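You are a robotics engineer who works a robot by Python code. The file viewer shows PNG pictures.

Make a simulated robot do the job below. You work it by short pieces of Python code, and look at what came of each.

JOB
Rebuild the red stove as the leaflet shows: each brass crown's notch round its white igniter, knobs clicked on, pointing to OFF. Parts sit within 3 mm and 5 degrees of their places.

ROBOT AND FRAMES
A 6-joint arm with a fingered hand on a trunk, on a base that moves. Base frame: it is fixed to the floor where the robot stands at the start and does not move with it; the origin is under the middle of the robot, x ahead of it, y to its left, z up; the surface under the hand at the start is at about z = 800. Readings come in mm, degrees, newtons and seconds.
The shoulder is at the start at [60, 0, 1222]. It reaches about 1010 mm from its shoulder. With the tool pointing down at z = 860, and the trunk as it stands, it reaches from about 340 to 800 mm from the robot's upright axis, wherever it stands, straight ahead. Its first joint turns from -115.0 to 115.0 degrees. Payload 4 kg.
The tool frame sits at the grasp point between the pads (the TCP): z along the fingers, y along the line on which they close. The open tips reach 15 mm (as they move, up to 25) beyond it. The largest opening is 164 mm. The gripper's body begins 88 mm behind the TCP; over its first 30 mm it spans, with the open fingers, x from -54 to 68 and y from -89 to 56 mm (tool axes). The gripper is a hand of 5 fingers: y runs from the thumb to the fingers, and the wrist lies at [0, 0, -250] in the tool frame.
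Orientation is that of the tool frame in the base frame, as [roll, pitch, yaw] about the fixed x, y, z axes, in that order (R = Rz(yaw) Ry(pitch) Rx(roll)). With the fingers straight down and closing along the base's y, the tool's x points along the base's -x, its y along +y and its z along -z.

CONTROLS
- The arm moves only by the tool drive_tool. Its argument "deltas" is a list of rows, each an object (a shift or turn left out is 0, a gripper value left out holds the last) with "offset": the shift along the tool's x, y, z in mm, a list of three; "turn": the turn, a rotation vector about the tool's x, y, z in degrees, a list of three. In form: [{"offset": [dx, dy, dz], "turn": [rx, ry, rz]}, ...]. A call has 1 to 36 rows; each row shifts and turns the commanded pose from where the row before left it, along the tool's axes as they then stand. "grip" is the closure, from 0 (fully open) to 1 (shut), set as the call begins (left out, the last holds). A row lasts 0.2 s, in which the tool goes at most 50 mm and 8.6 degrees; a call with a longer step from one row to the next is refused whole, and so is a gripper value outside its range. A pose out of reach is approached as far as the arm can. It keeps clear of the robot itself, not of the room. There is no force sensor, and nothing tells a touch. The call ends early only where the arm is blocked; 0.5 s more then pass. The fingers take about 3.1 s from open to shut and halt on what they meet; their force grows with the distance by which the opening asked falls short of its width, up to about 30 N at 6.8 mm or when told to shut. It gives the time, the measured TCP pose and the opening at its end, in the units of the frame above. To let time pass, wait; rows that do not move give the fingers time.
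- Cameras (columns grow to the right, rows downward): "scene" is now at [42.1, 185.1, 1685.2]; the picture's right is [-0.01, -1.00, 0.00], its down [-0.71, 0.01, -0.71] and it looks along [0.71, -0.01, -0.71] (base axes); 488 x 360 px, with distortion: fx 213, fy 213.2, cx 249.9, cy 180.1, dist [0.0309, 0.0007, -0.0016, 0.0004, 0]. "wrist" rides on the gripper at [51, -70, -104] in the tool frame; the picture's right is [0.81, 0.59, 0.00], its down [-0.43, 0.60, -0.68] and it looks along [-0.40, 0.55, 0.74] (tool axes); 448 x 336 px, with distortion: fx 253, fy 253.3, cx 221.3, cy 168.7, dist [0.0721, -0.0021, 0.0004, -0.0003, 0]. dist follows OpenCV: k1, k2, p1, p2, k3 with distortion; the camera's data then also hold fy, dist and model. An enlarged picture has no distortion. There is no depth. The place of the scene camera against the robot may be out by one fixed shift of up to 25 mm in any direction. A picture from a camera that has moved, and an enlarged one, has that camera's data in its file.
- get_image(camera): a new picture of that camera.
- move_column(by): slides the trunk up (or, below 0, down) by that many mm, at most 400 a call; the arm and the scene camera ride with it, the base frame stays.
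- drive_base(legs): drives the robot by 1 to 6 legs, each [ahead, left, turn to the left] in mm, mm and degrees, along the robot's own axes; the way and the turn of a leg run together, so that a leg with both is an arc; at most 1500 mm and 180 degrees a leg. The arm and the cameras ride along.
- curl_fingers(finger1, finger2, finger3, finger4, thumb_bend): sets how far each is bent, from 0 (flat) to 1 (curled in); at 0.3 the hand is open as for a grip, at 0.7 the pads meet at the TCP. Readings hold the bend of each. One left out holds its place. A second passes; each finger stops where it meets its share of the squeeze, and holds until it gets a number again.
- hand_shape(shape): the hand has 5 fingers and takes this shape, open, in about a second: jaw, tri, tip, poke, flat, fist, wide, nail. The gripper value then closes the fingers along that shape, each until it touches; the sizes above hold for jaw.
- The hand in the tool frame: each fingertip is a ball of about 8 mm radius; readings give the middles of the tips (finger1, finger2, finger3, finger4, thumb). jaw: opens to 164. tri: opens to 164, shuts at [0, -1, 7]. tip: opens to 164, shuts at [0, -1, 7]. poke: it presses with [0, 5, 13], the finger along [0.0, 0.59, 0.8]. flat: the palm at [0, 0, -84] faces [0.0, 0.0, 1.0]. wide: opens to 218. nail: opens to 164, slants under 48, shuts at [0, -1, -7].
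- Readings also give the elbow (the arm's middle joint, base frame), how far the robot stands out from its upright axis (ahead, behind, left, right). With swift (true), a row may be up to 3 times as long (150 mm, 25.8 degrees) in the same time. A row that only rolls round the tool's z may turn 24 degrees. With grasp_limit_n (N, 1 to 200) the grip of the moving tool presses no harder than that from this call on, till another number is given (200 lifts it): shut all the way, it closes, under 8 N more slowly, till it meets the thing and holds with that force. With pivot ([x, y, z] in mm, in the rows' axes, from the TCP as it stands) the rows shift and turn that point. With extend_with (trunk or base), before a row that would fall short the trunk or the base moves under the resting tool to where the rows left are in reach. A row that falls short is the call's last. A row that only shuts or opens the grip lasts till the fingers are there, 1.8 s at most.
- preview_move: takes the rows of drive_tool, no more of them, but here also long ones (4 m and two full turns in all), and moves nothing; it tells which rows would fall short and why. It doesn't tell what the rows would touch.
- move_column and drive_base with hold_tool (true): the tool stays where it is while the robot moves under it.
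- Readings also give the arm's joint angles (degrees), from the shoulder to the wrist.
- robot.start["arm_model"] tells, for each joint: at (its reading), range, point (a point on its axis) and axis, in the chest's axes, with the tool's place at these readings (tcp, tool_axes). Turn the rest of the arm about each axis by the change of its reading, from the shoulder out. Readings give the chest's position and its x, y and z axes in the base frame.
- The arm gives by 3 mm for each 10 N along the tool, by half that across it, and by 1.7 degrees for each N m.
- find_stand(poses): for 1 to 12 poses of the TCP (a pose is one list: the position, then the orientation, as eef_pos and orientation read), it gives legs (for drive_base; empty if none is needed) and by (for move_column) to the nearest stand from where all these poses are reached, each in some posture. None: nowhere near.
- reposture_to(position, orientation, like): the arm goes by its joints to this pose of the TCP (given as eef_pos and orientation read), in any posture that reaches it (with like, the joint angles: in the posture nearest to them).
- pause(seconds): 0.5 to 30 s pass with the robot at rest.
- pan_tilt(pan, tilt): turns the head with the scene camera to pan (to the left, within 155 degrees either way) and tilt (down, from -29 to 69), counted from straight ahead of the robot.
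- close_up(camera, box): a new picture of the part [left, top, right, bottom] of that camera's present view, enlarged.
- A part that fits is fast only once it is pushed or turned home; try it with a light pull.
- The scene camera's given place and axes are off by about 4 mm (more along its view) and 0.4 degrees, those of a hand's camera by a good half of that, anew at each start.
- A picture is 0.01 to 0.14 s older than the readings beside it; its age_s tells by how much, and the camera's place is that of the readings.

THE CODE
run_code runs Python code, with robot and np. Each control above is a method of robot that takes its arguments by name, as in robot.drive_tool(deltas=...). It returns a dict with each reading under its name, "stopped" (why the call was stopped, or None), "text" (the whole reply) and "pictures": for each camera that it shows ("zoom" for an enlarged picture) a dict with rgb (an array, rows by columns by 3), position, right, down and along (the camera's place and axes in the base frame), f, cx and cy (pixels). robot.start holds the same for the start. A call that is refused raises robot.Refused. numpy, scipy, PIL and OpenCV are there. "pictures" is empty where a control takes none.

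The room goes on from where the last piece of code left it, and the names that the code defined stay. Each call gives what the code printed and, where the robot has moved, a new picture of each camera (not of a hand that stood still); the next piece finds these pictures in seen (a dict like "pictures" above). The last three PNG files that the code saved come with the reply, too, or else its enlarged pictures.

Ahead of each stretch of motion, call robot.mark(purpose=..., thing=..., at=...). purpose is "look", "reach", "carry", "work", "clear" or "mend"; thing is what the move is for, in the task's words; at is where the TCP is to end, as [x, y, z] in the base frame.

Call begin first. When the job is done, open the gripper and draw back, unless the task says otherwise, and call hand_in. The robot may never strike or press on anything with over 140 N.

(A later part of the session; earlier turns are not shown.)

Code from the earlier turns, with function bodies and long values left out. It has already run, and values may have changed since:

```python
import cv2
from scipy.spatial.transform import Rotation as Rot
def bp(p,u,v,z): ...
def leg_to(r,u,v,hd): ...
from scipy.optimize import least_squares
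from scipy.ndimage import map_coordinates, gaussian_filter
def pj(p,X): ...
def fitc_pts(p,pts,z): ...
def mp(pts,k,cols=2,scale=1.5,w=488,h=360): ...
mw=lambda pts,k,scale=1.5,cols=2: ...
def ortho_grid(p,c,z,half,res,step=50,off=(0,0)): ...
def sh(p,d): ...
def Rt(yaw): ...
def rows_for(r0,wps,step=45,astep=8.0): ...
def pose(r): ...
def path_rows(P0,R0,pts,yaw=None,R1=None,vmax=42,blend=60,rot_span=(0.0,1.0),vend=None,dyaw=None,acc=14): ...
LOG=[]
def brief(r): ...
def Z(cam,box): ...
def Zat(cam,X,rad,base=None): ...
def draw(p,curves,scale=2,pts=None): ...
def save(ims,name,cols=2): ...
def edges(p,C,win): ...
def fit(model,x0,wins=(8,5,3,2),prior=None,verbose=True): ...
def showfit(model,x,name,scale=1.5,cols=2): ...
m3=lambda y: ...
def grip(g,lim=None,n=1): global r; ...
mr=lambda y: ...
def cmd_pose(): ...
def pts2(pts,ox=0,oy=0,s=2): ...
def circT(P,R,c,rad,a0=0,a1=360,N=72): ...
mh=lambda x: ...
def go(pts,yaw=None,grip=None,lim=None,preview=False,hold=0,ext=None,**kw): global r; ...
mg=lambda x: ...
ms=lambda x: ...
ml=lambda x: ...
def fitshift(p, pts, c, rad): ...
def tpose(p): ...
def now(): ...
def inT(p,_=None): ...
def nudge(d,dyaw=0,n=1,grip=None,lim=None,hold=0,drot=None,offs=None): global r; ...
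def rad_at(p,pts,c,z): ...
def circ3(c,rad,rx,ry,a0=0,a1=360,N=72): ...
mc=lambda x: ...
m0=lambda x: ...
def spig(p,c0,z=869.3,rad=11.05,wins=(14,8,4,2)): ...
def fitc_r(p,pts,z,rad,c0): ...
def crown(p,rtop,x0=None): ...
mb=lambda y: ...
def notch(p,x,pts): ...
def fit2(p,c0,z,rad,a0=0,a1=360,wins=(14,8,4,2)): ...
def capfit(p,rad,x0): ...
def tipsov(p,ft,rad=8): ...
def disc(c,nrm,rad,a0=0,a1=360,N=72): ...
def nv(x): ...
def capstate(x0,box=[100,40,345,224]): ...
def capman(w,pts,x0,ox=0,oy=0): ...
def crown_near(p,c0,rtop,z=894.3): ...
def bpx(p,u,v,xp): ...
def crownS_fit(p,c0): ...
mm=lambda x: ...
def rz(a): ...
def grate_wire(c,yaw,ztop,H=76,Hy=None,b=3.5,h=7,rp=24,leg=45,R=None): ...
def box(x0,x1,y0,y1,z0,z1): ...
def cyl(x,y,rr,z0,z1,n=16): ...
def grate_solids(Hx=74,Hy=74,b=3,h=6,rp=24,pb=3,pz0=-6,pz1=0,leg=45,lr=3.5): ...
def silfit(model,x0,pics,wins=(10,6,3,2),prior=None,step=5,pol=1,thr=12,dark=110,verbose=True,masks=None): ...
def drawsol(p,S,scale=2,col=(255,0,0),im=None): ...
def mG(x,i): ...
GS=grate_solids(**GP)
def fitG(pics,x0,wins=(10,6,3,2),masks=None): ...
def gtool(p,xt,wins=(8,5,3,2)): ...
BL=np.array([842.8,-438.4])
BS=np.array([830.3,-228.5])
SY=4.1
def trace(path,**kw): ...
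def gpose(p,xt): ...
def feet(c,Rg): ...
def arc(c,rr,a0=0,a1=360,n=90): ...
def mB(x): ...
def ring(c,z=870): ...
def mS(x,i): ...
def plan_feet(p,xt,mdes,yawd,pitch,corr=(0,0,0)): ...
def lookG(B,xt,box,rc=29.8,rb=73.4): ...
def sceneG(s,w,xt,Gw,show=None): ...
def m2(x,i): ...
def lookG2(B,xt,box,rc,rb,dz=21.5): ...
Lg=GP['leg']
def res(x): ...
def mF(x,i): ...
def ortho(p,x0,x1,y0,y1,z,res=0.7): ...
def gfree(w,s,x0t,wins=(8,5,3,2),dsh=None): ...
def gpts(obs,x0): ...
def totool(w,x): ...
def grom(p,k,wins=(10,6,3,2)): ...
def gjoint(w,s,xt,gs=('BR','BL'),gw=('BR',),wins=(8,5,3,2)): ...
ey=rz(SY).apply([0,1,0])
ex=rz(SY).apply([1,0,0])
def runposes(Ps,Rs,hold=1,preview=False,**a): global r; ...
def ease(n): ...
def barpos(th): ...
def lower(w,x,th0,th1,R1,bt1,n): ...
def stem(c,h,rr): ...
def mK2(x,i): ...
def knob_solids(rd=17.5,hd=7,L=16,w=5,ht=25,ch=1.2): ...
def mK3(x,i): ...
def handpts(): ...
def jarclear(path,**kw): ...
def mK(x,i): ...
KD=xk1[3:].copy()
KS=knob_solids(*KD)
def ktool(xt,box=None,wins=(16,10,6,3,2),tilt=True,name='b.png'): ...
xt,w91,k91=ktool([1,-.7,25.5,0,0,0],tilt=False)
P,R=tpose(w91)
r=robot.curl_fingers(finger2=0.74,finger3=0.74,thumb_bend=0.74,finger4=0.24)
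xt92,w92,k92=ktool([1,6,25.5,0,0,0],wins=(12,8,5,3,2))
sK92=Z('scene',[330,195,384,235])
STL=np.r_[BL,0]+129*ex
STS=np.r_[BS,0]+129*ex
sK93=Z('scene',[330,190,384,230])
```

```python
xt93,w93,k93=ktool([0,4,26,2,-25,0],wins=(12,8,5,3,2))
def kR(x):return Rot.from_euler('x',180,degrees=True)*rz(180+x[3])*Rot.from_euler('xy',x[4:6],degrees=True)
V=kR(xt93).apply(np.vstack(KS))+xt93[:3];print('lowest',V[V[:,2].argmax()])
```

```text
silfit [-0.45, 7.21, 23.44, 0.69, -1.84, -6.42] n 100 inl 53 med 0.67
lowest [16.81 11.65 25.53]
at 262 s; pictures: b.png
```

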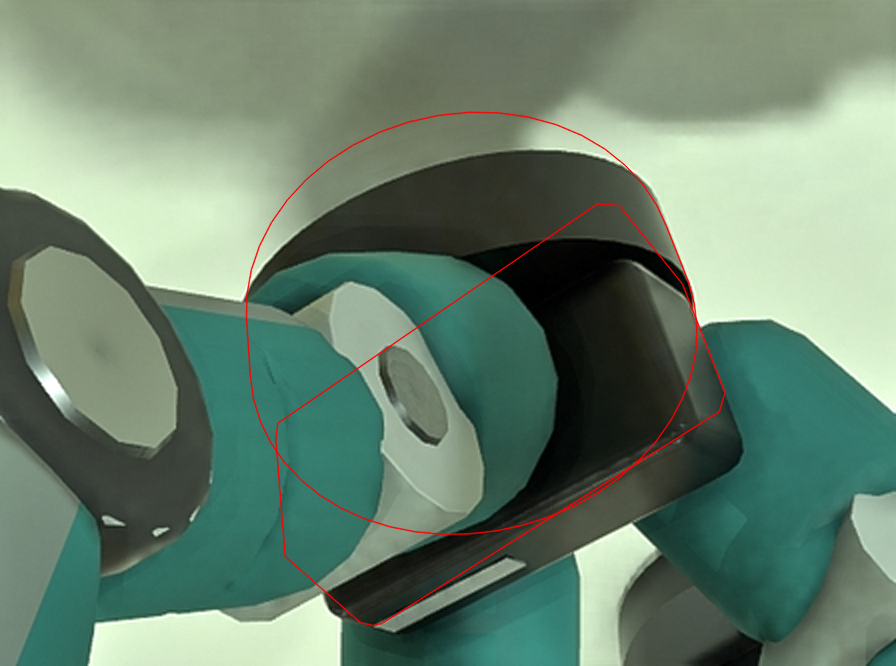

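```python
q=inT(k91);x91=np.array([2.07,0.74,26.33,0,0,0])
MK=np.array([kR(x91).inv().apply(bp(q,*(np.array(u)/2-.25),x91[2]-KD[4])-x91[:3]) for u in((298,522),(440,443),(462,470),(323,546))]);print(MK)
def kpts(k,obs,x0):
    q=inT(k)
    s=least_squares(lambda x:np.concatenate([pj(q,[kR(x).apply(X)+x[:3]])[0]-(np.array(u)/2-.25) for u,X in obs]),x0,loss='soft_l1');print(np.round(s.fun,1),np.round(s.x,1));return s.x
L_,w_,ht_,hd_=KD[2],KD[3],KD[4],KD[1]
sg=np.sign(MK[0,1])
x=kpts(k93,[((375,627),MK[0]),((508,558),MK[1]),((527,566),MK[2]),((397,632),MK[3]),((678,432),[-L_+.8,sg*(w_-.8),ht_-.5]),((738,452),[-L_+.8,-sg*(w_-.8),ht_-.5]),((628,261),[-L_+.5,sg*(w_-.5),hd_])],[0,4,26,0,0,0])
def ktool(xt,box=None,wins=(12,8,5,3,2),tw=0.02,name='b.png',k=None):
    w=robot.get_image(camera='wrist')['pictures']['wrist'];u=pj(inT(w),[np.array(xt[:3])-[0,0,10]])[0]
    if k is None:k=Z('wrist',[u[0]-60,u[1]-45,u[0]+60,u[1]+45] if box is None else box)
    q=inT(k);m=lambda x,i:[kR(x).apply(s)+x[:3] for s in KS];x0=np.array(xt,float)
    x=silfit(m,xt,[q],wins=wins,step=3,dark=135,prior=lambda y:(y-x0)[4:6]*tw)
    if name:save([drawsol(q,m(x,0)+[kR(x).apply(MK)+x[:3]])],name)
    return x,w,k
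xt93,_,_=ktool(x,wins=(6,4,2),k=k93)
V=kR(xt93).apply(np.vstack(KS))+xt93[:3];print('lowest',V[V[:,2].argmax()])
```

```text
[[15.35 -1.23 23.71]
 [ 2.16 -1.11 23.71]
 [ 2.36  1.9  23.71]
 [15.35  1.79 23.71]]
[ 0.6 -0.6 -0.1 -0.6 -0.7  0.1  0.1  0.4  0.8 -0.1  0.4  7.7 -3.7 -0.3] [ -0.9   7.7  25.1   1.8 -25.    1.1]
silfit [0.37, 4.44, 22.42, 0.98, -27.81, 1.02] n 195 inl 182 med 0.11
lowest [ 0.79 20.31 30.79]
at 262 s; pictures: b.png
```

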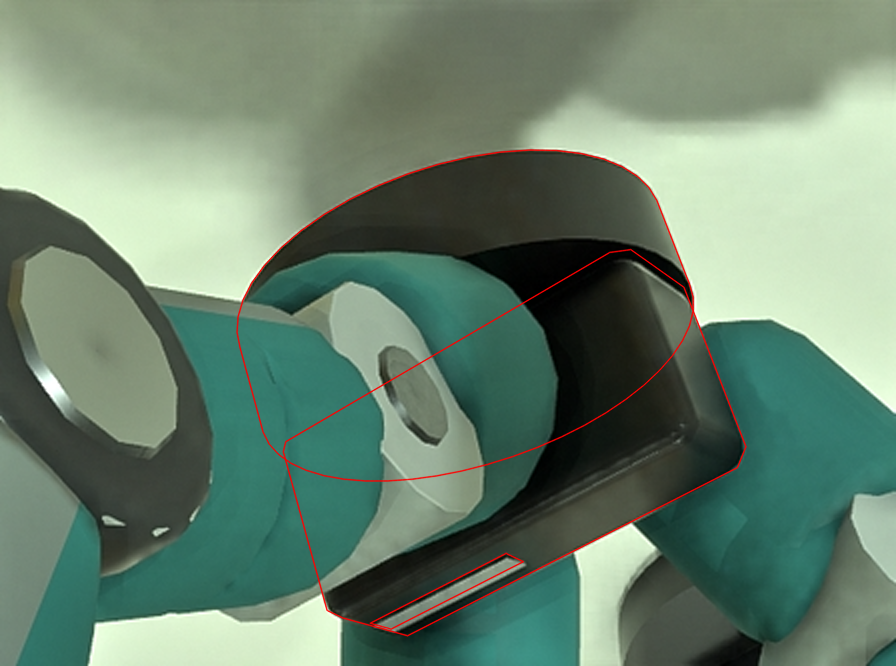

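```python
robot.mark(purpose='mend',thing='first knob',at=[738,275,834])
P,R=tpose(w93);dz=834.0-0.5*(P[2]+r['eef_pos'][2]);print(dz)
nudge(None,offs=[[0,0,dz*f] for f in(.25,.35,.27,.13)])
grip(0.75,10,n=3)
xt94,w94,k94=ktool([0.5,2.5,32,1,0,0],wins=(20,12,8,5,3,2),tw=5)
```

```text
-29.892315317108796
t 262.9 pos [739.2, 276.8, 833.2] ori [-179.9, 0.0, -135.1] w 103.6 stopped None j [12.2, 48.9, 0.0, 103.5, 0.2, 27.6, 40.5] chest [1309.5, 246.8, 1221.7] {}
settled [738.12 275.92 833.45] [ 179.93   -0.04 -134.88] moved [ -0.02   0.74 -30.04] asked [  0.     0.   -29.89]
t 264.6 pos [739.2, 276.7, 833.1] ori [180.0, 0.0, -135.1] w 41.5 stopped None j [12.2, 48.9, 0.0, 103.5, 0.2, 27.5, 40.5] chest [1309.5, 246.8, 1221.7] {}
[[113.1, -36.3, -11.4], [17.3, 23.8, 6.9], [-17.1, 24.1, 6.7], [-111.2, -36.3, -11.3], [0.3, -27.9, 6.3]]
silfit [-2.99, 9.69, 35.61, -10.04, 16.56, -11.03] n 128 inl 70 med 0.62
at 265 s; pictures: scene, wrist, b.png
```

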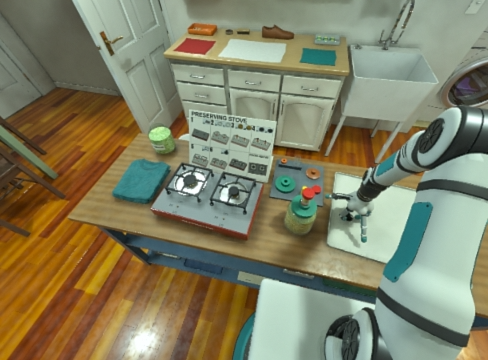

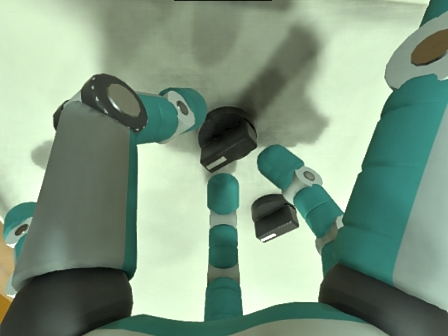

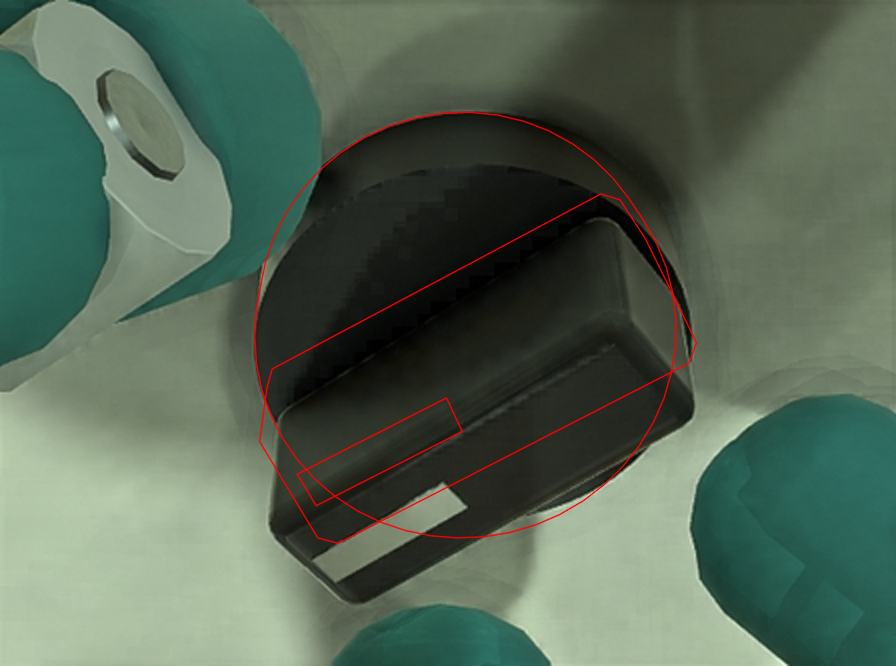

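```python
from scipy import ndimage as ndi
def findmark(k):
    g=k['rgb'].astype(float);I=gaussian_filter(g.mean(2),1);dark=I<0.5*np.percentile(I,90)
    hole=ndi.binary_fill_holes(ndi.binary_closing(dark&(g.max(2)-g.min(2)<30),iterations=3))
    best=None
    for th in (np.percentile(I[hole&dark],50)*2.0,):
        lab,n=ndi.label((I>th)&hole)
        for i in range(1,n+1):
            ys,xs=np.where(lab==i)
            if len(xs)<120:continue
            ev,V=np.linalg.eigh(np.cov(xs,ys));sc=np.sqrt(ev[1]/ev[0])
            if 2.5<sc<14 and (best is None or I[ys,xs].mean()>best[0]):best=(I[ys,xs].mean(),xs,ys)
    return best[1],best[2]
def kinit(k,zb):
    q=inT(k);xs,ys=findmark(k);X=np.array([bp(q,u,v,zb-KD[4]) for u,v in zip(xs[::3],ys[::3])]);c=X.mean(0)
    v=np.linalg.eigh(np.cov(X[:,:2].T))[1][:,1];v=v*np.sign(-v[0]);yaw=np.degrees(np.arctan2(v[1],-v[0]))
    x=np.array([0,0,zb,yaw,0,0]);x[:2]=(c-kR(x).apply(MK.mean(0)*[1,0,1]))[:2];print('init',np.round(x,1));return x
xt94,_,_=ktool(kinit(k94,31.5),wins=(8,5,3,2),tw=5,k=k94)
```

```text
init [ 0.4  7.  31.5  1.1  0.   0. ]
silfit [0.64, 6.03, 30.68, 1.3, -0.51, 0.42] n 196 inl 178 med 0.15
at 265 s; pictures: b.png
```

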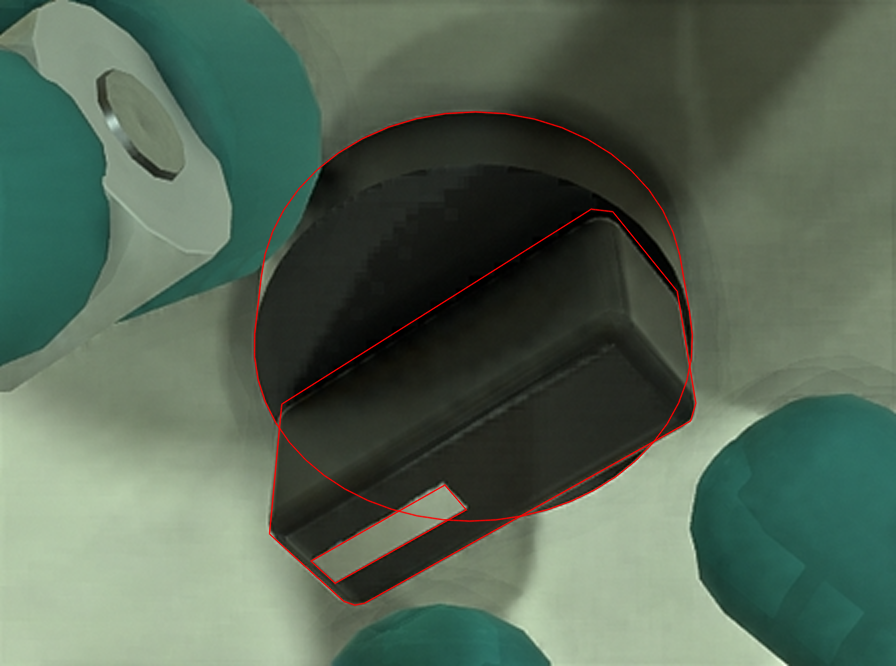

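```python
robot.mark(purpose='mend',thing='first knob',at=[733.5,280.5,828])
P,R=tpose(w94);d=R.apply([-0.4,6.6,3.8])
nudge(None,offs=[d*.5,d*.35,d*.15],dyaw=1.3)
w95=robot.get_image(camera='wrist')['pictures']['wrist'];k95=Z('wrist',[165,90,285,180])
xt95,_,_=ktool(kinit(k95,26.8),wins=(8,5,3,2),tw=5,k=k95)
```

```text
t 265.5 pos [734.5, 282.0, 830.4] ori [-179.9, 0.2, -133.8] w 41.4 stopped None j [12.7, 49.7, 0.0, 102.4, 0.1, 28.0, 38.9] chest [1309.5, 246.9, 1221.7] {}
settled [734.37 280.87 830.71] [-179.99    0.14 -133.75] moved [-3.71  5.05 -2.65] asked [-4.4   4.94 -3.79]
init [ 2.5 -0.4 26.8 -0.2  0.   0. ]
silfit [1.83, -0.12, 27.78, 0.32, -0.32, 0.55] n 193 inl 177 med 0.12
at 265 s; pictures: scene, wrist, b.png
```

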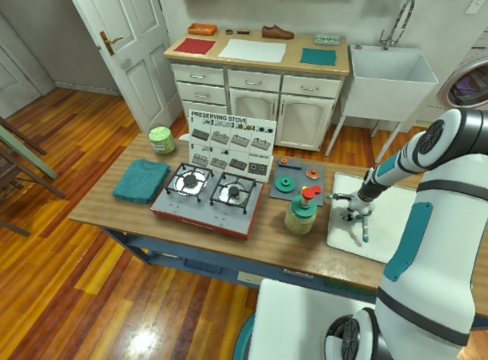

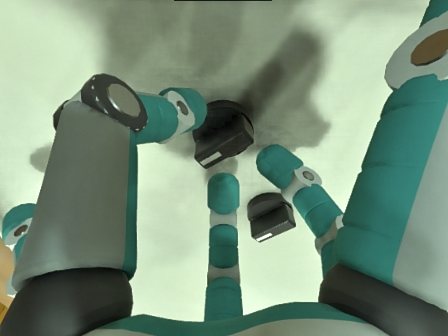

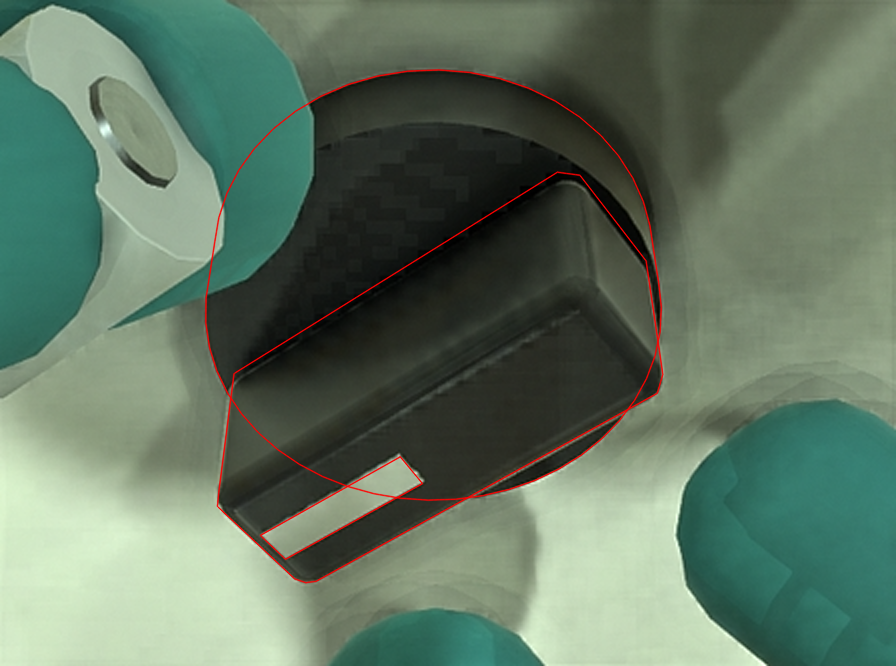

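```python
P,R=tpose(w95)
nudge(None,offs=[R.apply([.6,.4,.8]),[0,0,-1.0],[0,0,-1.2]],grip=0.96,lim=10,hold=3);print(r['fingertips'],r['bend'])
xt96,w96,k96=ktool([1,-.7,25,0,0,0],box=[165,90,285,180],wins=(12,8,5,3,2),tw=.3)
```

```text
t 267.1 pos [732.4, 280.8, 827.7] ori [180.0, 0.2, -133.8] w 15.5 stopped None j [12.6, 50.3, 0.0, 101.8, -0.1, 28.0, 39.2] chest [1309.7, 246.9, 1221.7] {}
settled [732.72 280.2  827.84] [ 179.95    0.1  -133.81] moved [-1.64 -0.67 -2.87] asked [-0.7  -0.16 -3.  ]
[[103.2, -32.9, -2.0], [9.6, 13.7, 6.8], [-9.5, 14.8, 8.5], [-102.5, -33.2, -1.5], [0.5, -18.6, 8.2]] [0.14, 0.65, 0.65, 0.16, 0.66]
silfit [0.22, -0.17, 25.03, 1.17, -0.01, 1.01] n 152 inl 121 med 0.33
at 267 s; pictures: scene, wrist, b.png
```

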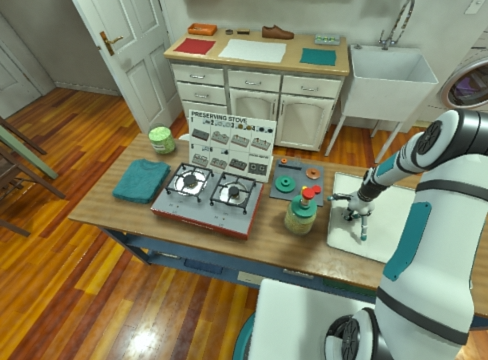

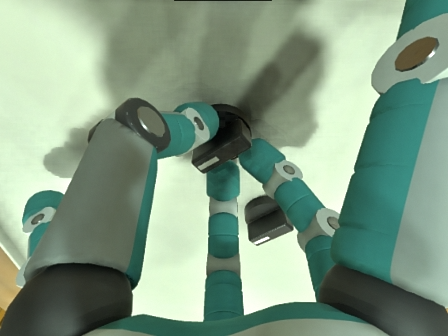

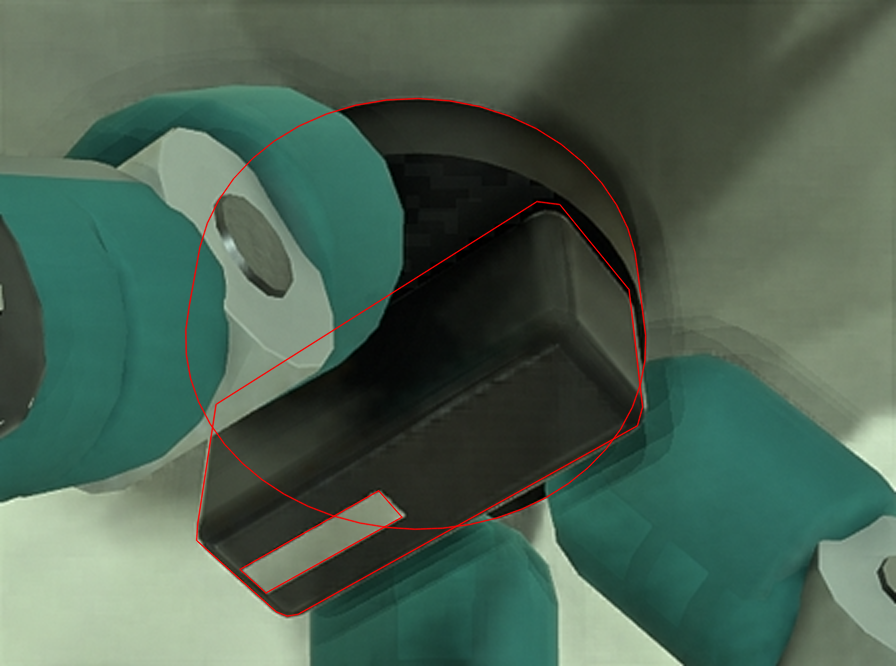

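```python
nudge(None,offs=[[0,0,0.8],[0,0,0.7]],hold=1);print(r['fingertips'],r['bend'])
xt97,w97,k97=ktool(xt96+[0,0,1,0,0,0],box=[165,90,285,180],wins=(12,8,5,3,2),tw=.3)
```

```text
t 267.8 pos [732.5, 280.7, 827.9] ori [-179.9, 0.2, -133.8] w 15.4 stopped None j [12.7, 50.2, 0.0, 101.8, 0.0, 28.0, 39.0] chest [1309.4, 246.9, 1221.6] {}
settled [732.85 280.12 827.97] [ 180.      0.08 -133.8 ] moved [ 0.13 -0.08  0.13] asked [0.  0.  1.5]
[[94.8, -31.5, 3.6], [9.6, 13.7, 6.8], [-9.8, 13.9, 8.2], [-89.9, -29.1, 5.0], [0.5, -18.6, 8.2]] [0.22, 0.65, 0.65, 0.26, 0.66]
silfit [0.27, -0.2, 25.03, 1.32, 0.16, 1.14] n 151 inl 119 med 0.32
at 268 s; pictures: scene, wrist, b.png
```

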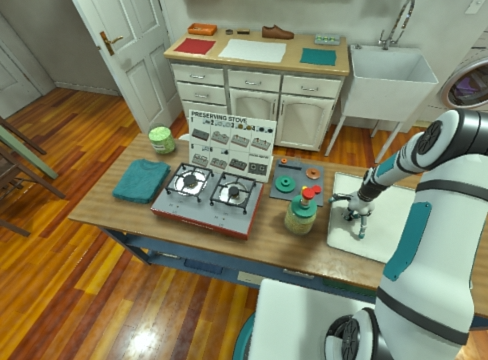

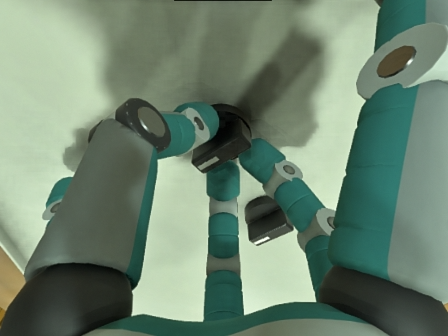

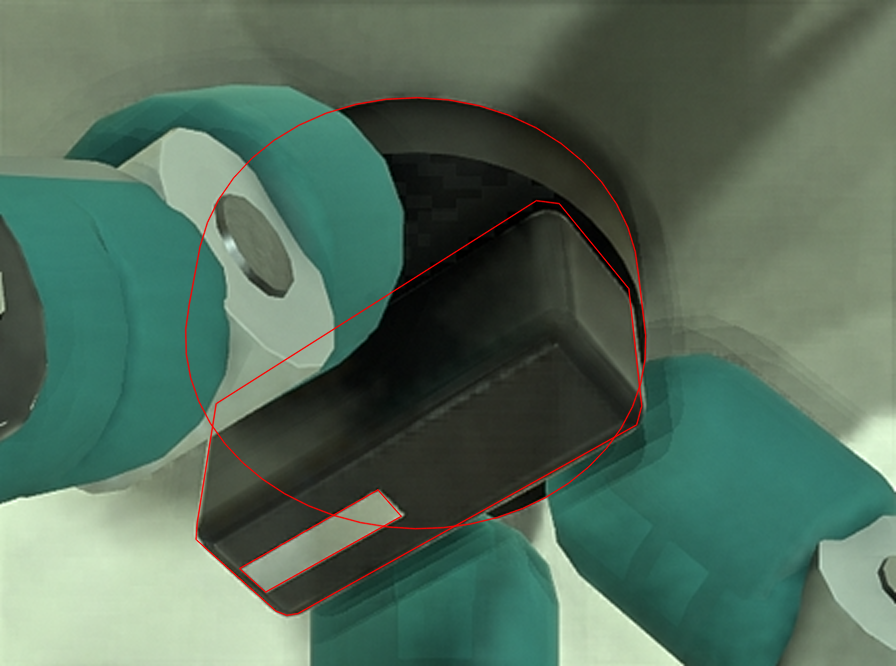

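```python
nudge(None,offs=[[0,0,1.2],[0,0,1.0]],hold=1);print(r['fingertips'],r['bend'])
xt98,w98,k98=ktool(xt97+[0,0,1,0,0,0],box=[165,90,285,180],wins=(12,8,5,3,2),tw=.3)
```

```text
t 268.5 pos [732.5, 282.8, 831.0] ori [-179.9, 0.2, -133.8] w 15.4 stopped None j [12.8, 49.8, 0.0, 102.0, 0.1, 28.2, 38.9] chest [1309.4, 246.9, 1221.7] {}
settled [732.96 281.43 831.69] [ 179.89    0.07 -133.77] moved [0.11 1.31 3.72] asked [0.  0.  2.2]
[[91.7, -29.9, 3.9], [9.6, 13.7, 6.8], [-9.8, 13.9, 8.2], [-89.2, -29.5, 5.7], [0.5, -18.6, 8.2]] [0.25, 0.65, 0.65, 0.27, 0.66]
silfit [0.29, -0.28, 24.99, 1.48, 0.11, 1.27] n 145 inl 119 med 0.27
at 269 s; pictures: scene, wrist, b.png
```

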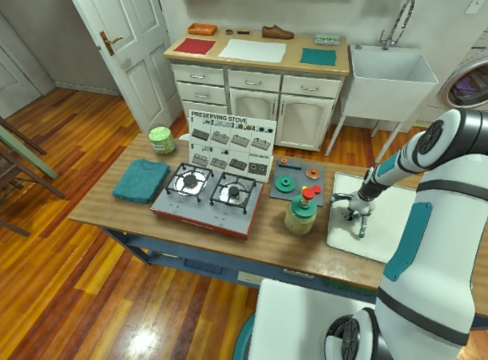

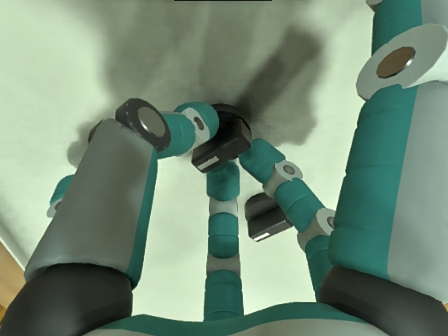

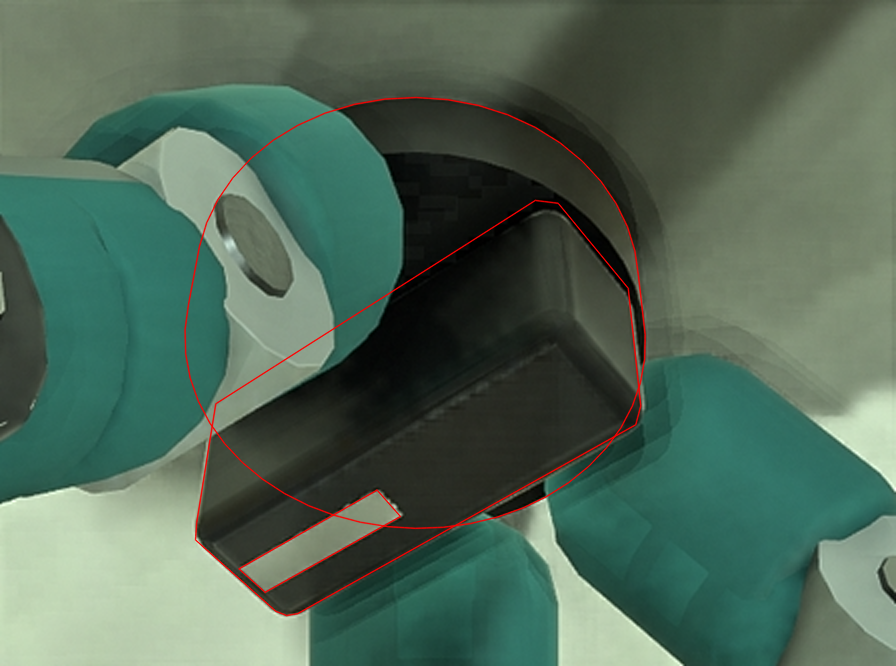

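```python
grip(1.0,14,n=3)
xt99,w99,k99=ktool(xt98,box=[165,90,285,180],wins=(12,8,5,3,2),tw=.3)
```

```text
t 269.3 pos [732.6, 282.8, 830.9] ori [-179.9, 0.2, -133.8] w 14.9 stopped None j [12.8, 49.8, 0.0, 102.0, 0.1, 28.2, 38.9] chest [1309.4, 246.9, 1221.7] {}
[[89.2, -29.0, 4.8], [9.6, 13.7, 6.8], [-9.8, 13.9, 8.2], [-89.2, -29.5, 5.7], [0.5, -18.6, 8.2]]
silfit [0.33, -0.24, 25.04, 1.27, -0.25, 2.06] n 147 inl 126 med 0.29
at 269 s; pictures: scene, wrist, b.png
```

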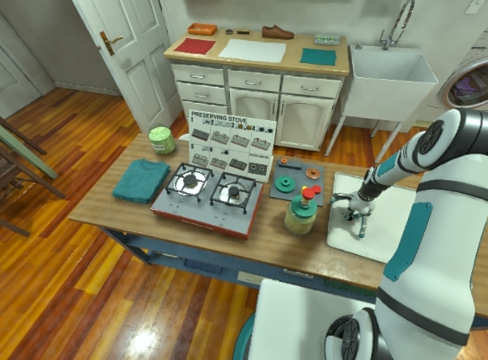

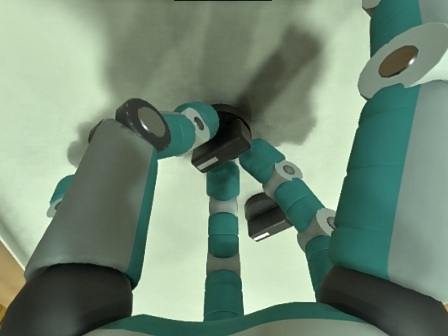

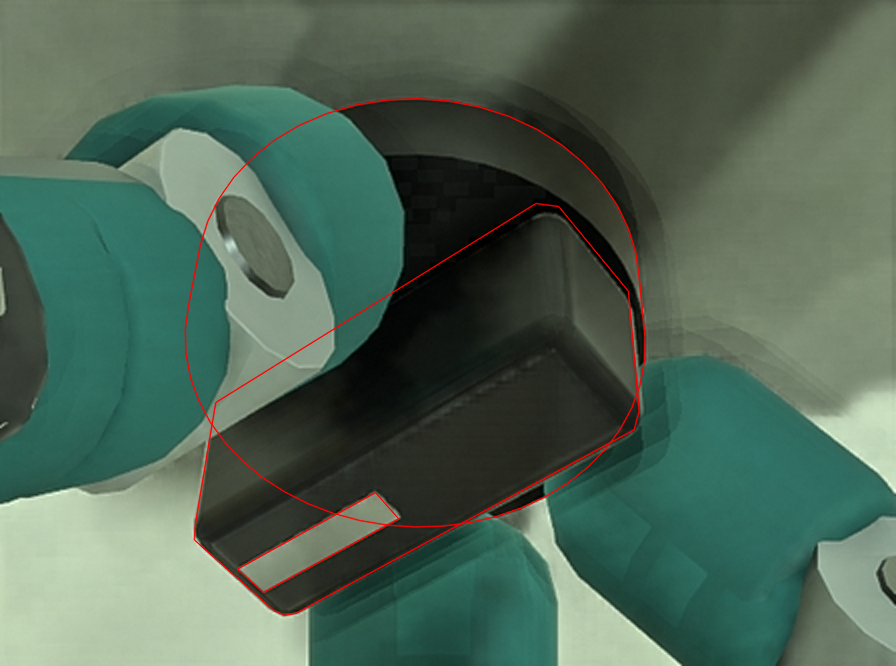

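```python
_hp=handpts
def handpts():return _hp()+[(np.array([0,0,15.]),20)]
def Rknob(xt):return rz(SY+180)*kR(xt).inv()
Rd=Rknob(xt99*[1,1,1,1,.5,.5]);tg=STL+[0,0,906]-Rd.apply(xt99[:3]);print(tg,Rd.as_euler('xyz',degrees=True))
robot.mark(purpose='carry',thing='first knob',at=[tg[0],tg[1],890])
path=[[733,282,960],[770,225,1098],[900,-110,1098],[tg[0],tg[1]+3,1020],tg+[0,2,0]]
kw=dict(R1=Rd,blend=90,vmax=42,acc=8,rot_span=(0.1,0.88))
n_,cl=jarclear(path,**kw);print(n_,cl);go(path,preview=True,**kw)
if n_<=36 and cl>25:
    go(path,**kw);print(r['fingertips'])
    xt100,w100,k100=ktool(xt99,box=[165,45,300,180],wins=(12,8,5,3,2),tw=.3)
    s100=Z('scene',[155,175,215,220]);save([cv2.resize(s100['rgb'],None,fx=2,fy=2,interpolation=cv2.INTER_CUBIC)],'a.png')
```

```text
[ 971.59 -429.35  931.05] [179.85   1.03   2.82]
29 33.0
29 every row is in reach
fingertips at the last pose, as now bent (base frame): [[1060.0, -394.0, 924.0], [983.0, -441.0, 923.0], [963.0, -442.0, 923.0], [882.0, -403.0, 927.0], [971.0, -410.0, 922.0]]
t 276.1 pos [973.0, -428.1, 931.8] ori [180.0, 0.8, 2.9] w 14.8 stopped None j [-59.6, 66.0, 0.0, 50.4, -0.7, 63.1, -25.0] chest [1310.4, 243.5, 1222.0] {}
err [ 1.41 -0.75  0.75] rows 29
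[[89.2, -29.0, 4.8], [9.6, 13.7, 6.8], [-9.8, 13.9, 8.2], [-89.2, -29.5, 5.7], [0.5, -18.6, 8.2]]
silfit [0.24, -0.12, 24.76, 1.64, -0.33, 2.45] n 110 inl 99 med 0.2
at 276 s; pictures: scene, wrist, b.png, a.png
```

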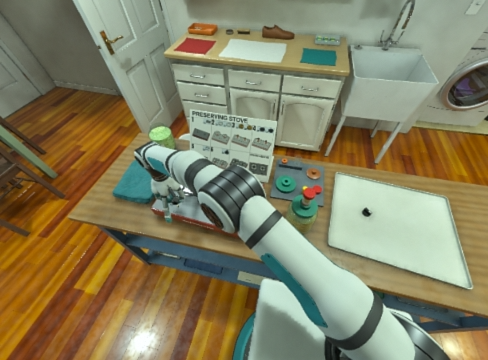

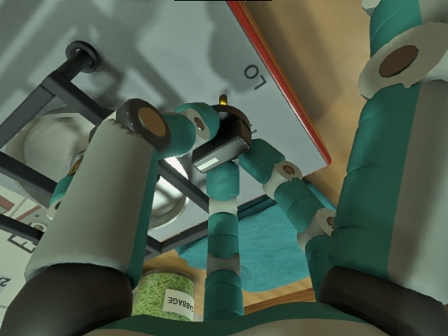

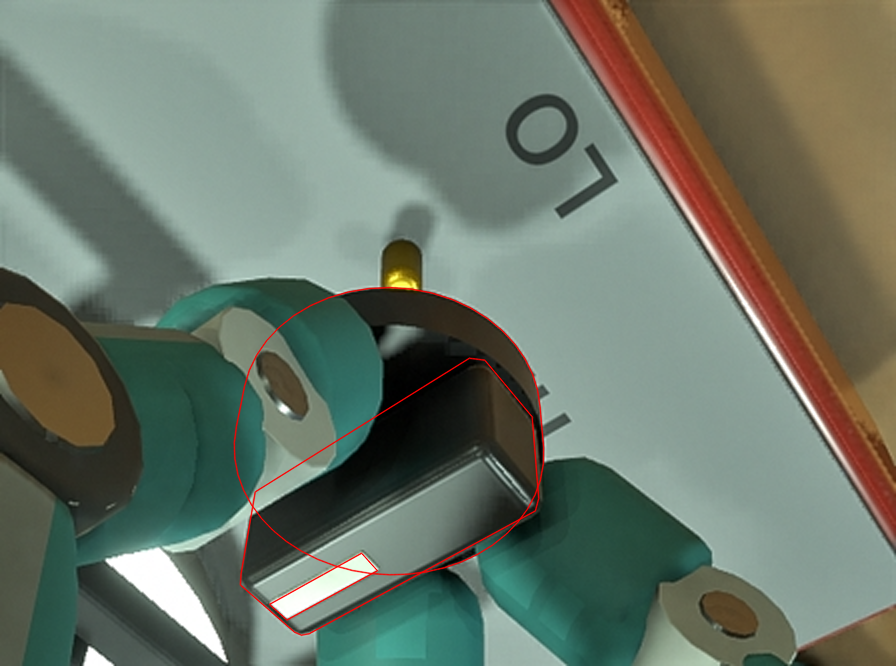

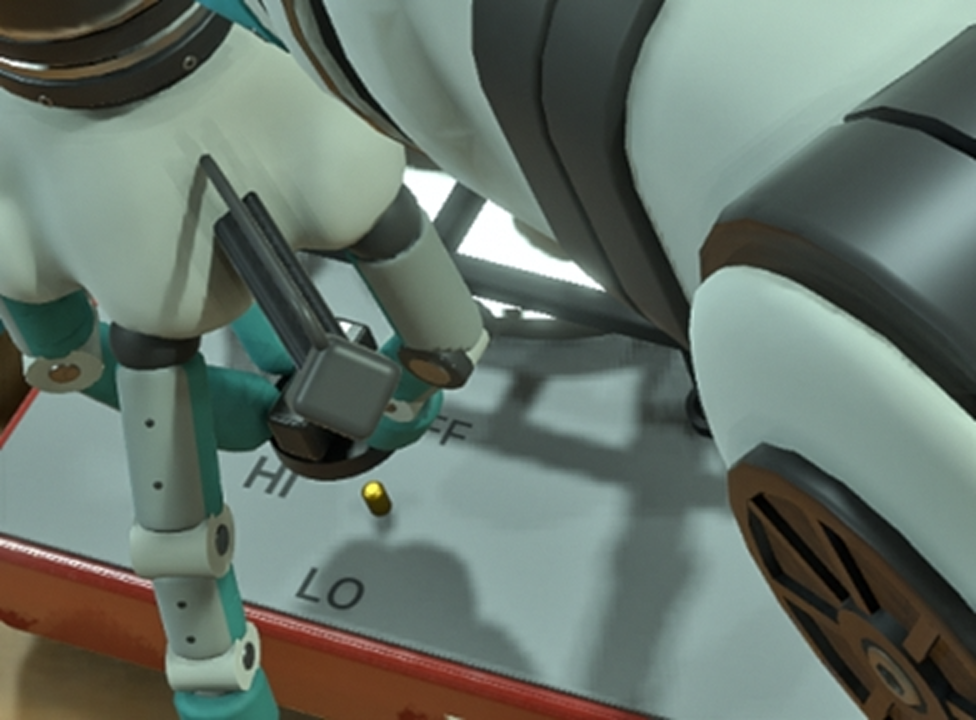

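```python
def gratefit(w,B,x0=None,name=None):
    ks=[Z('wrist',[0,0,224,168]),Z('wrist',[0,120,300,336])]
    m=lambda x,i:[rz(x[3]).apply(s)+x[:3] for s in GS]
    x=silfit(m,[*B,907.2,SY] if x0 is None else x0,[w],wins=(8,5,3),verbose=False,step=3)
    x=silfit(m,x,ks,wins=(4,2),step=4)
    if name:save([drawsol(k,m(x,0)) for k in ks],name)
    return x
def stemfit(k,c0,zs):
    S=lambda x:[np.vstack([cyl(x[0],x[1],3.02,zs,zs+8.5,24),cyl(x[0],x[1],1.7,zs+9.6,zs+9.7,24)])]
    g=k['rgb'].astype(float);yel=(g[...,0]-g[...,2]>35)&(g[...,1]-g[...,2]>25)
    u=pj(k,[[*c0,zs+3]])[0];yy,xx=np.mgrid[:yel.shape[0],:yel.shape[1]];yel&=np.hypot(xx-u[0],yy-u[1])<45
    ys,xs=np.where(yel);top=ys<ys.min()+8;c=bp(k,xs[top].mean(),ys.min()+10,zs)
    mask=np.zeros(yel.shape,bool);mask[ys.max()-5:]=True
    x=silfit(lambda x,i:S(x),c[:2],[k],wins=(5,3,2),step=1.5,dark=0,thr=8,masks=[mask]);return x,S(x)
xG100=gratefit(w100,BL,name='a.png');zs=xG100[2]-Lg
ks100=Z('wrist',[190,70,265,126]);xs100,S=stemfit(ks100,STL[:2],zs)
P,R=tpose(w100);kb=P+R.apply(xt100[:3]);Rk=R*kR(xt100)
print('stove z',zs,'stem',xs100,'knob',kb,'knob - stem top',kb-[*xs100,zs+9.7],'knob ypr',Rk.as_euler('ZYX',degrees=True))
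stemG=rz(-xG100[3]).apply(np.r_[xs100,zs]-xG100[:3]);print('stem in grate frame',stemG)
save([drawsol(ks100,S)],'b.png');print(cmd_pose()[0],P,r['eef_pos'])
```

```text
silfit [846.28, -439.51, 907.55, 3.8] n 344 inl 282 med 0.33
silfit [974.47, -430.07] n 72 inl 51 med 0.63
stove z 864.3827285966553 stem [ 974.47 -430.07] knob [ 973.4  -429.62  905.95] knob - stem top [-1.07  0.46 31.86] knob ypr [-175.41    1.6    -0.24]
stem in grate frame [128.53   0.91 -43.17]
[ 972.44 -427.78  930.51] [ 973.53 -429.68  930.71] [973.0, -428.1, 931.8]
at 276 s; pictures: scene, wrist, a.png, b.png
```

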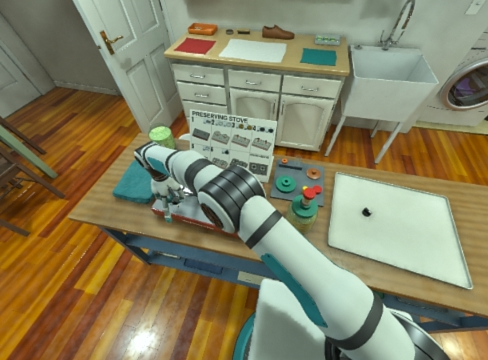

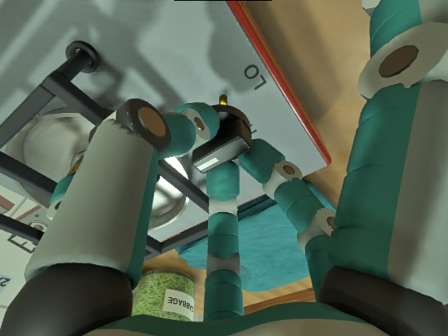

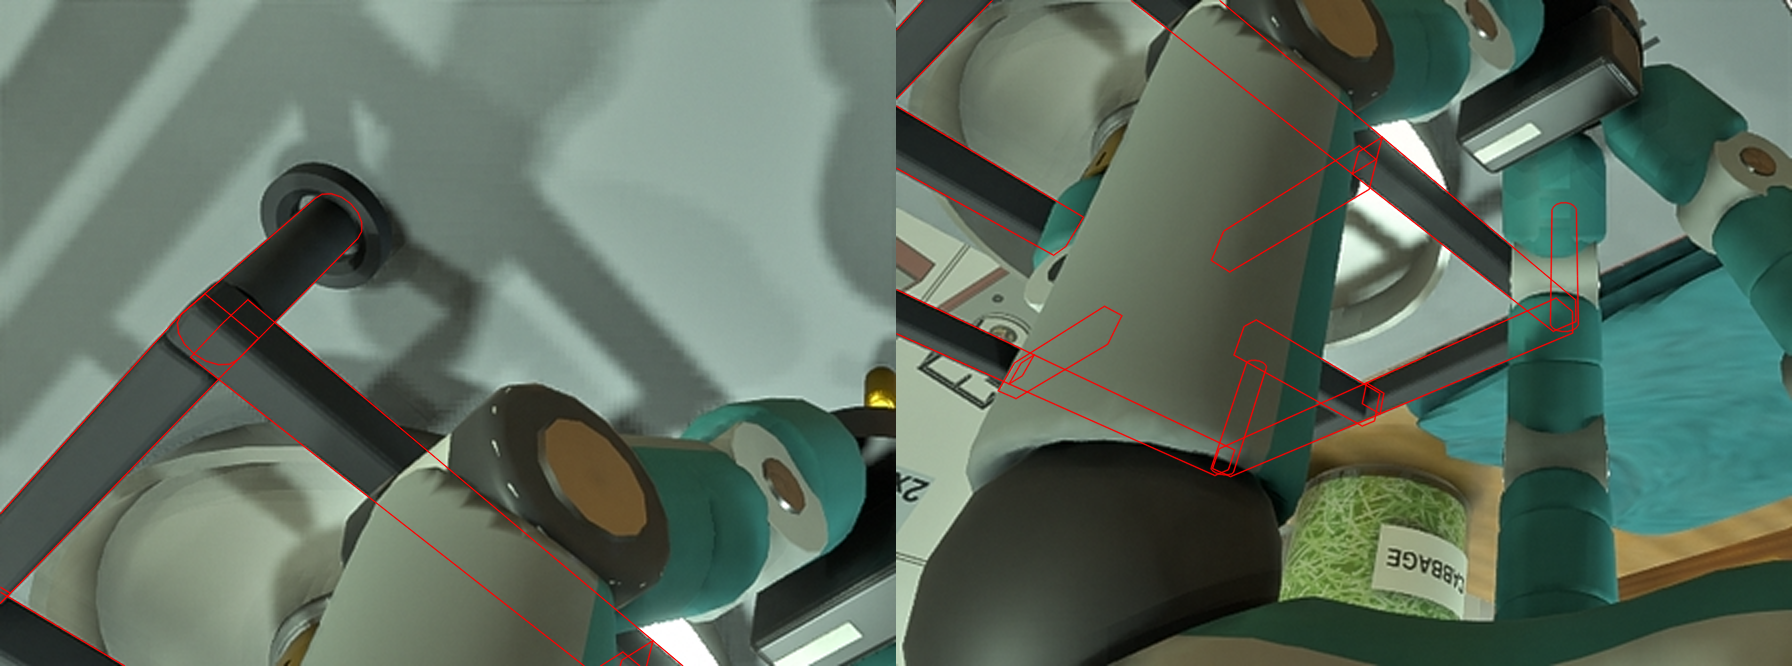

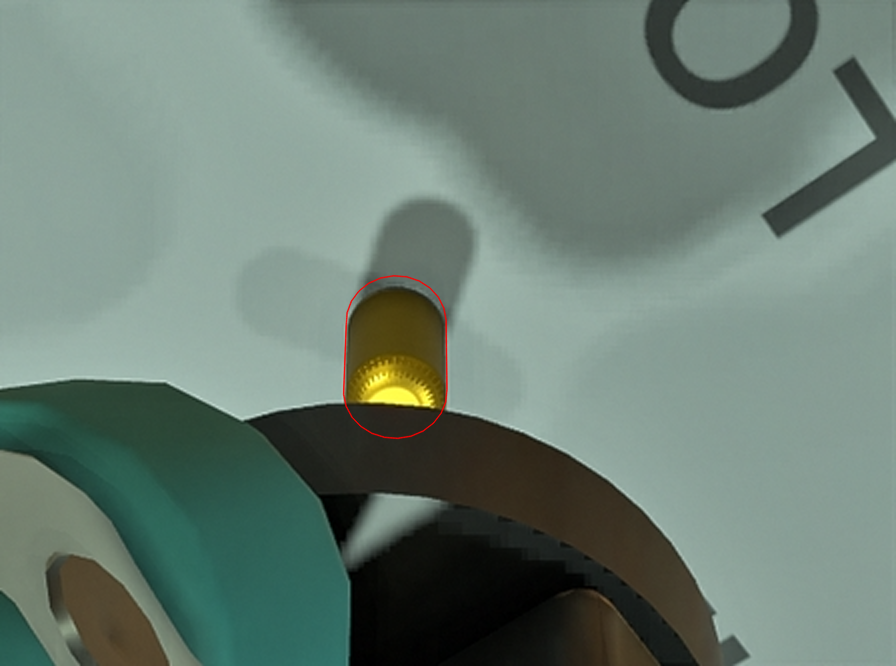

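```python
c=bp(ks100,396/2-.25,(276+47)/2-.25,zs);c2=bp(ks100,396/2-.25,(287+47)/2-.25,zs);xs100=xs100+(c2-c)[:2];print(xs100)
stemG=rz(-xG100[3]).apply(np.r_[xs100,zs]-xG100[:3]);print(stemG)
def label(k,c,zs,half=16,res=.15):
    return ortho(k,c[0]-half,c[0]+half,c[1]-half,c[1]+half,zs,res).mean(2).astype(np.float32)
def labmask(a):
    bg=ndi.grey_closing(a,size=(25,25));return (a/bg).astype(np.float32)
def labshift(k,c,zs,ref,res=.15):
    a=labmask(label(k,c,zs,22,res));m=cv2.matchTemplate(a,ref,cv2.TM_CCOEFF_NORMED);i,j=np.unravel_index(m.argmax(),m.shape)
    return np.array([i,j])*res-(22-16),float(m.max())
LO0=xs100+34*ex[:2];kL100=Z('wrist',[215,40,305,107]);refL=labmask(label(kL100,LO0,zs))
def where(xt,B,stemG,xG,refL,box=[165,45,300,180],name='b.png'):
    xt,w,k=ktool(xt,box=box,wins=(8,5,3,2),tw=.3,name=name)
    xG=gratefit(w,B,xG);zs=xG[2]-Lg;st=xG[:3]+rz(xG[3]).apply(stemG)
    P,R=tpose(w);kb=P+R.apply(xt[:3]);Rk=R*kR(xt);c=st[:2]+34*ex[:2];u=pj(w,[[*c,zs]])[0]
    sft,sc=labshift(Z('wrist',[u[0]-50,u[1]-38,u[0]+50,u[1]+38]),c,zs,refL)
    print('knob - stem foot: by grate',kb-st,'by label',(kb-st)[:2]-sft,round(sc,2),'ypr',Rk.as_euler('ZYX',degrees=True))
    return xt,w,xG,kb-st,(kb-st)[:2]-sft
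dr=np.array([0,0,-0.5])+1.0*ey   # tip the knob level
print((Rot.from_rotvec(np.radians(dr))*Rk).as_euler('ZYX',degrees=True))
d=np.r_[xs100,zs+9.7+3.5]-kb-(Rot.from_rotvec(np.radians(dr)).apply(kb-P)-(kb-P));print(d)
nudge(None,offs=[d*f for f in(.17,.28,.27,.17,.08,.03)],drot=dr)
xt101,w101,xG101,e,eL=where(xt100,BL,stemG,xG100,refL)
s101=Z('scene',[155,175,215,220]);save([cv2.resize(s101['rgb'],None,fx=2,fy=2,interpolation=cv2.INTER_CUBIC)],'a.png')
```

```text
[ 974.08 -430.68]
[128.1    0.33 -43.17]
code172:6: RuntimeWarning: invalid value encountered in divide
  bg=ndi.grey_closing(a,size=(25,25));return (a/bg).astype(np.float32)
[-175.91    0.6    -0.24]
[  1.11  -1.04 -28.37]
t 277.6 pos [975.0, -427.2, 902.7] ori [179.9, 2.0, 2.4] w 14.8 stopped None j [-59.9, 68.1, 0.0, 50.9, -2.0, 59.9, -23.5] chest [1310.4, 243.5, 1222.0] {}
settled [ 971.8  -429.31  903.37] [179.75   2.12   2.48] moved [ -1.74   0.37 -27.34] asked [  1.11  -1.04 -28.37]
silfit [0.3, -0.28, 24.6, 1.59, -0.38, 2.42] n 111 inl 102 med 0.16
silfit [845.4, -439.94, 909.36, 3.73] n 320 inl 268 med 0.24
knob - stem foot: by grate [-2.03  2.12 12.59] by label [3.97 8.12] 0.0 ypr [-175.92    0.3    -0.2 ]
at 278 s; pictures: scene, wrist, b.png, a.png
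```

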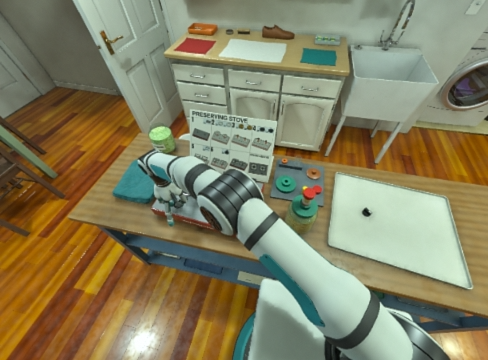

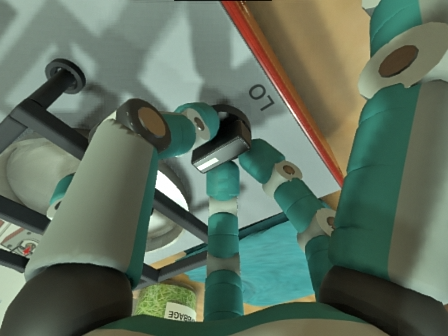

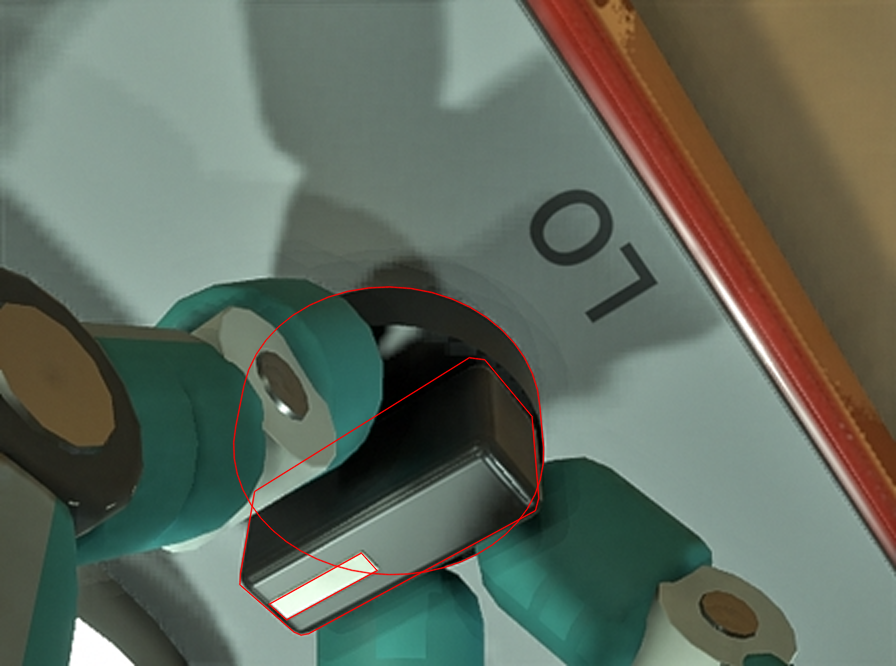

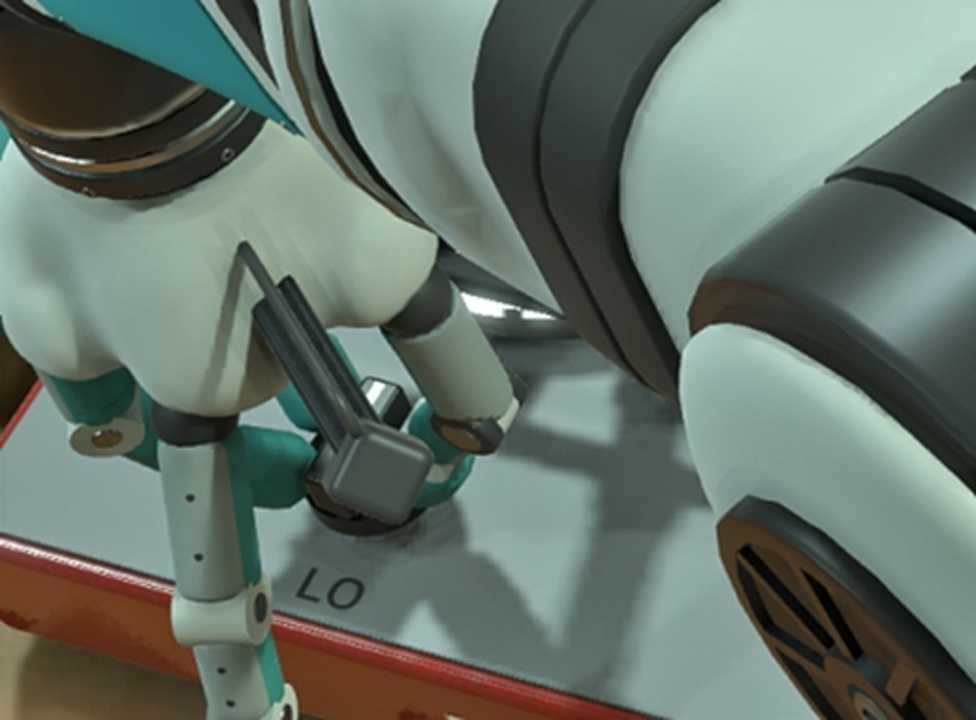

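```python
def labmask(a):
    a=np.where(a<5,np.median(a),a);bg=ndi.grey_closing(a,size=(25,25));return (a/(bg+1)).astype(np.float32)
def labref(k,xs,zs):
    a=labmask(label(k,xs+32*ex[:2],zs,14));return a
def labshift(k,c,zs,ref,res=.15):
    a=labmask(label(k,c-2*ex[:2],zs,20,res));m=cv2.matchTemplate(a,ref,cv2.TM_CCOEFF_NORMED);i,j=np.unravel_index(m.argmax(),m.shape)
    return np.array([i,j])*res-6,float(m.max())
refL=labref(k100,xs100,xG100[2]-Lg)
xt101,w101,xG101,e,eL=where(xt101,BL,stemG,xG101,refL,name=None)
save([np.repeat((refL*230).clip(0,255).astype(np.uint8)[...,None],3,2)],'a.png');print(cmd_pose()[0],r['eef_pos'])
```

```text
silfit [0.3, -0.29, 24.59, 1.56, -0.42, 2.41] n 114 inl 105 med 0.16
silfit [845.42, -439.94, 909.36, 3.73] n 318 inl 263 med 0.24
knob - stem foot: by grate [-2.04  2.12 12.59] by label [-1.74  1.67] 0.92 ypr [-175.95    0.28   -0.23]
[ 973.47 -428.85  902.24] [975.0, -427.2, 902.7]
at 278 s; pictures: scene, wrist, a.png
```

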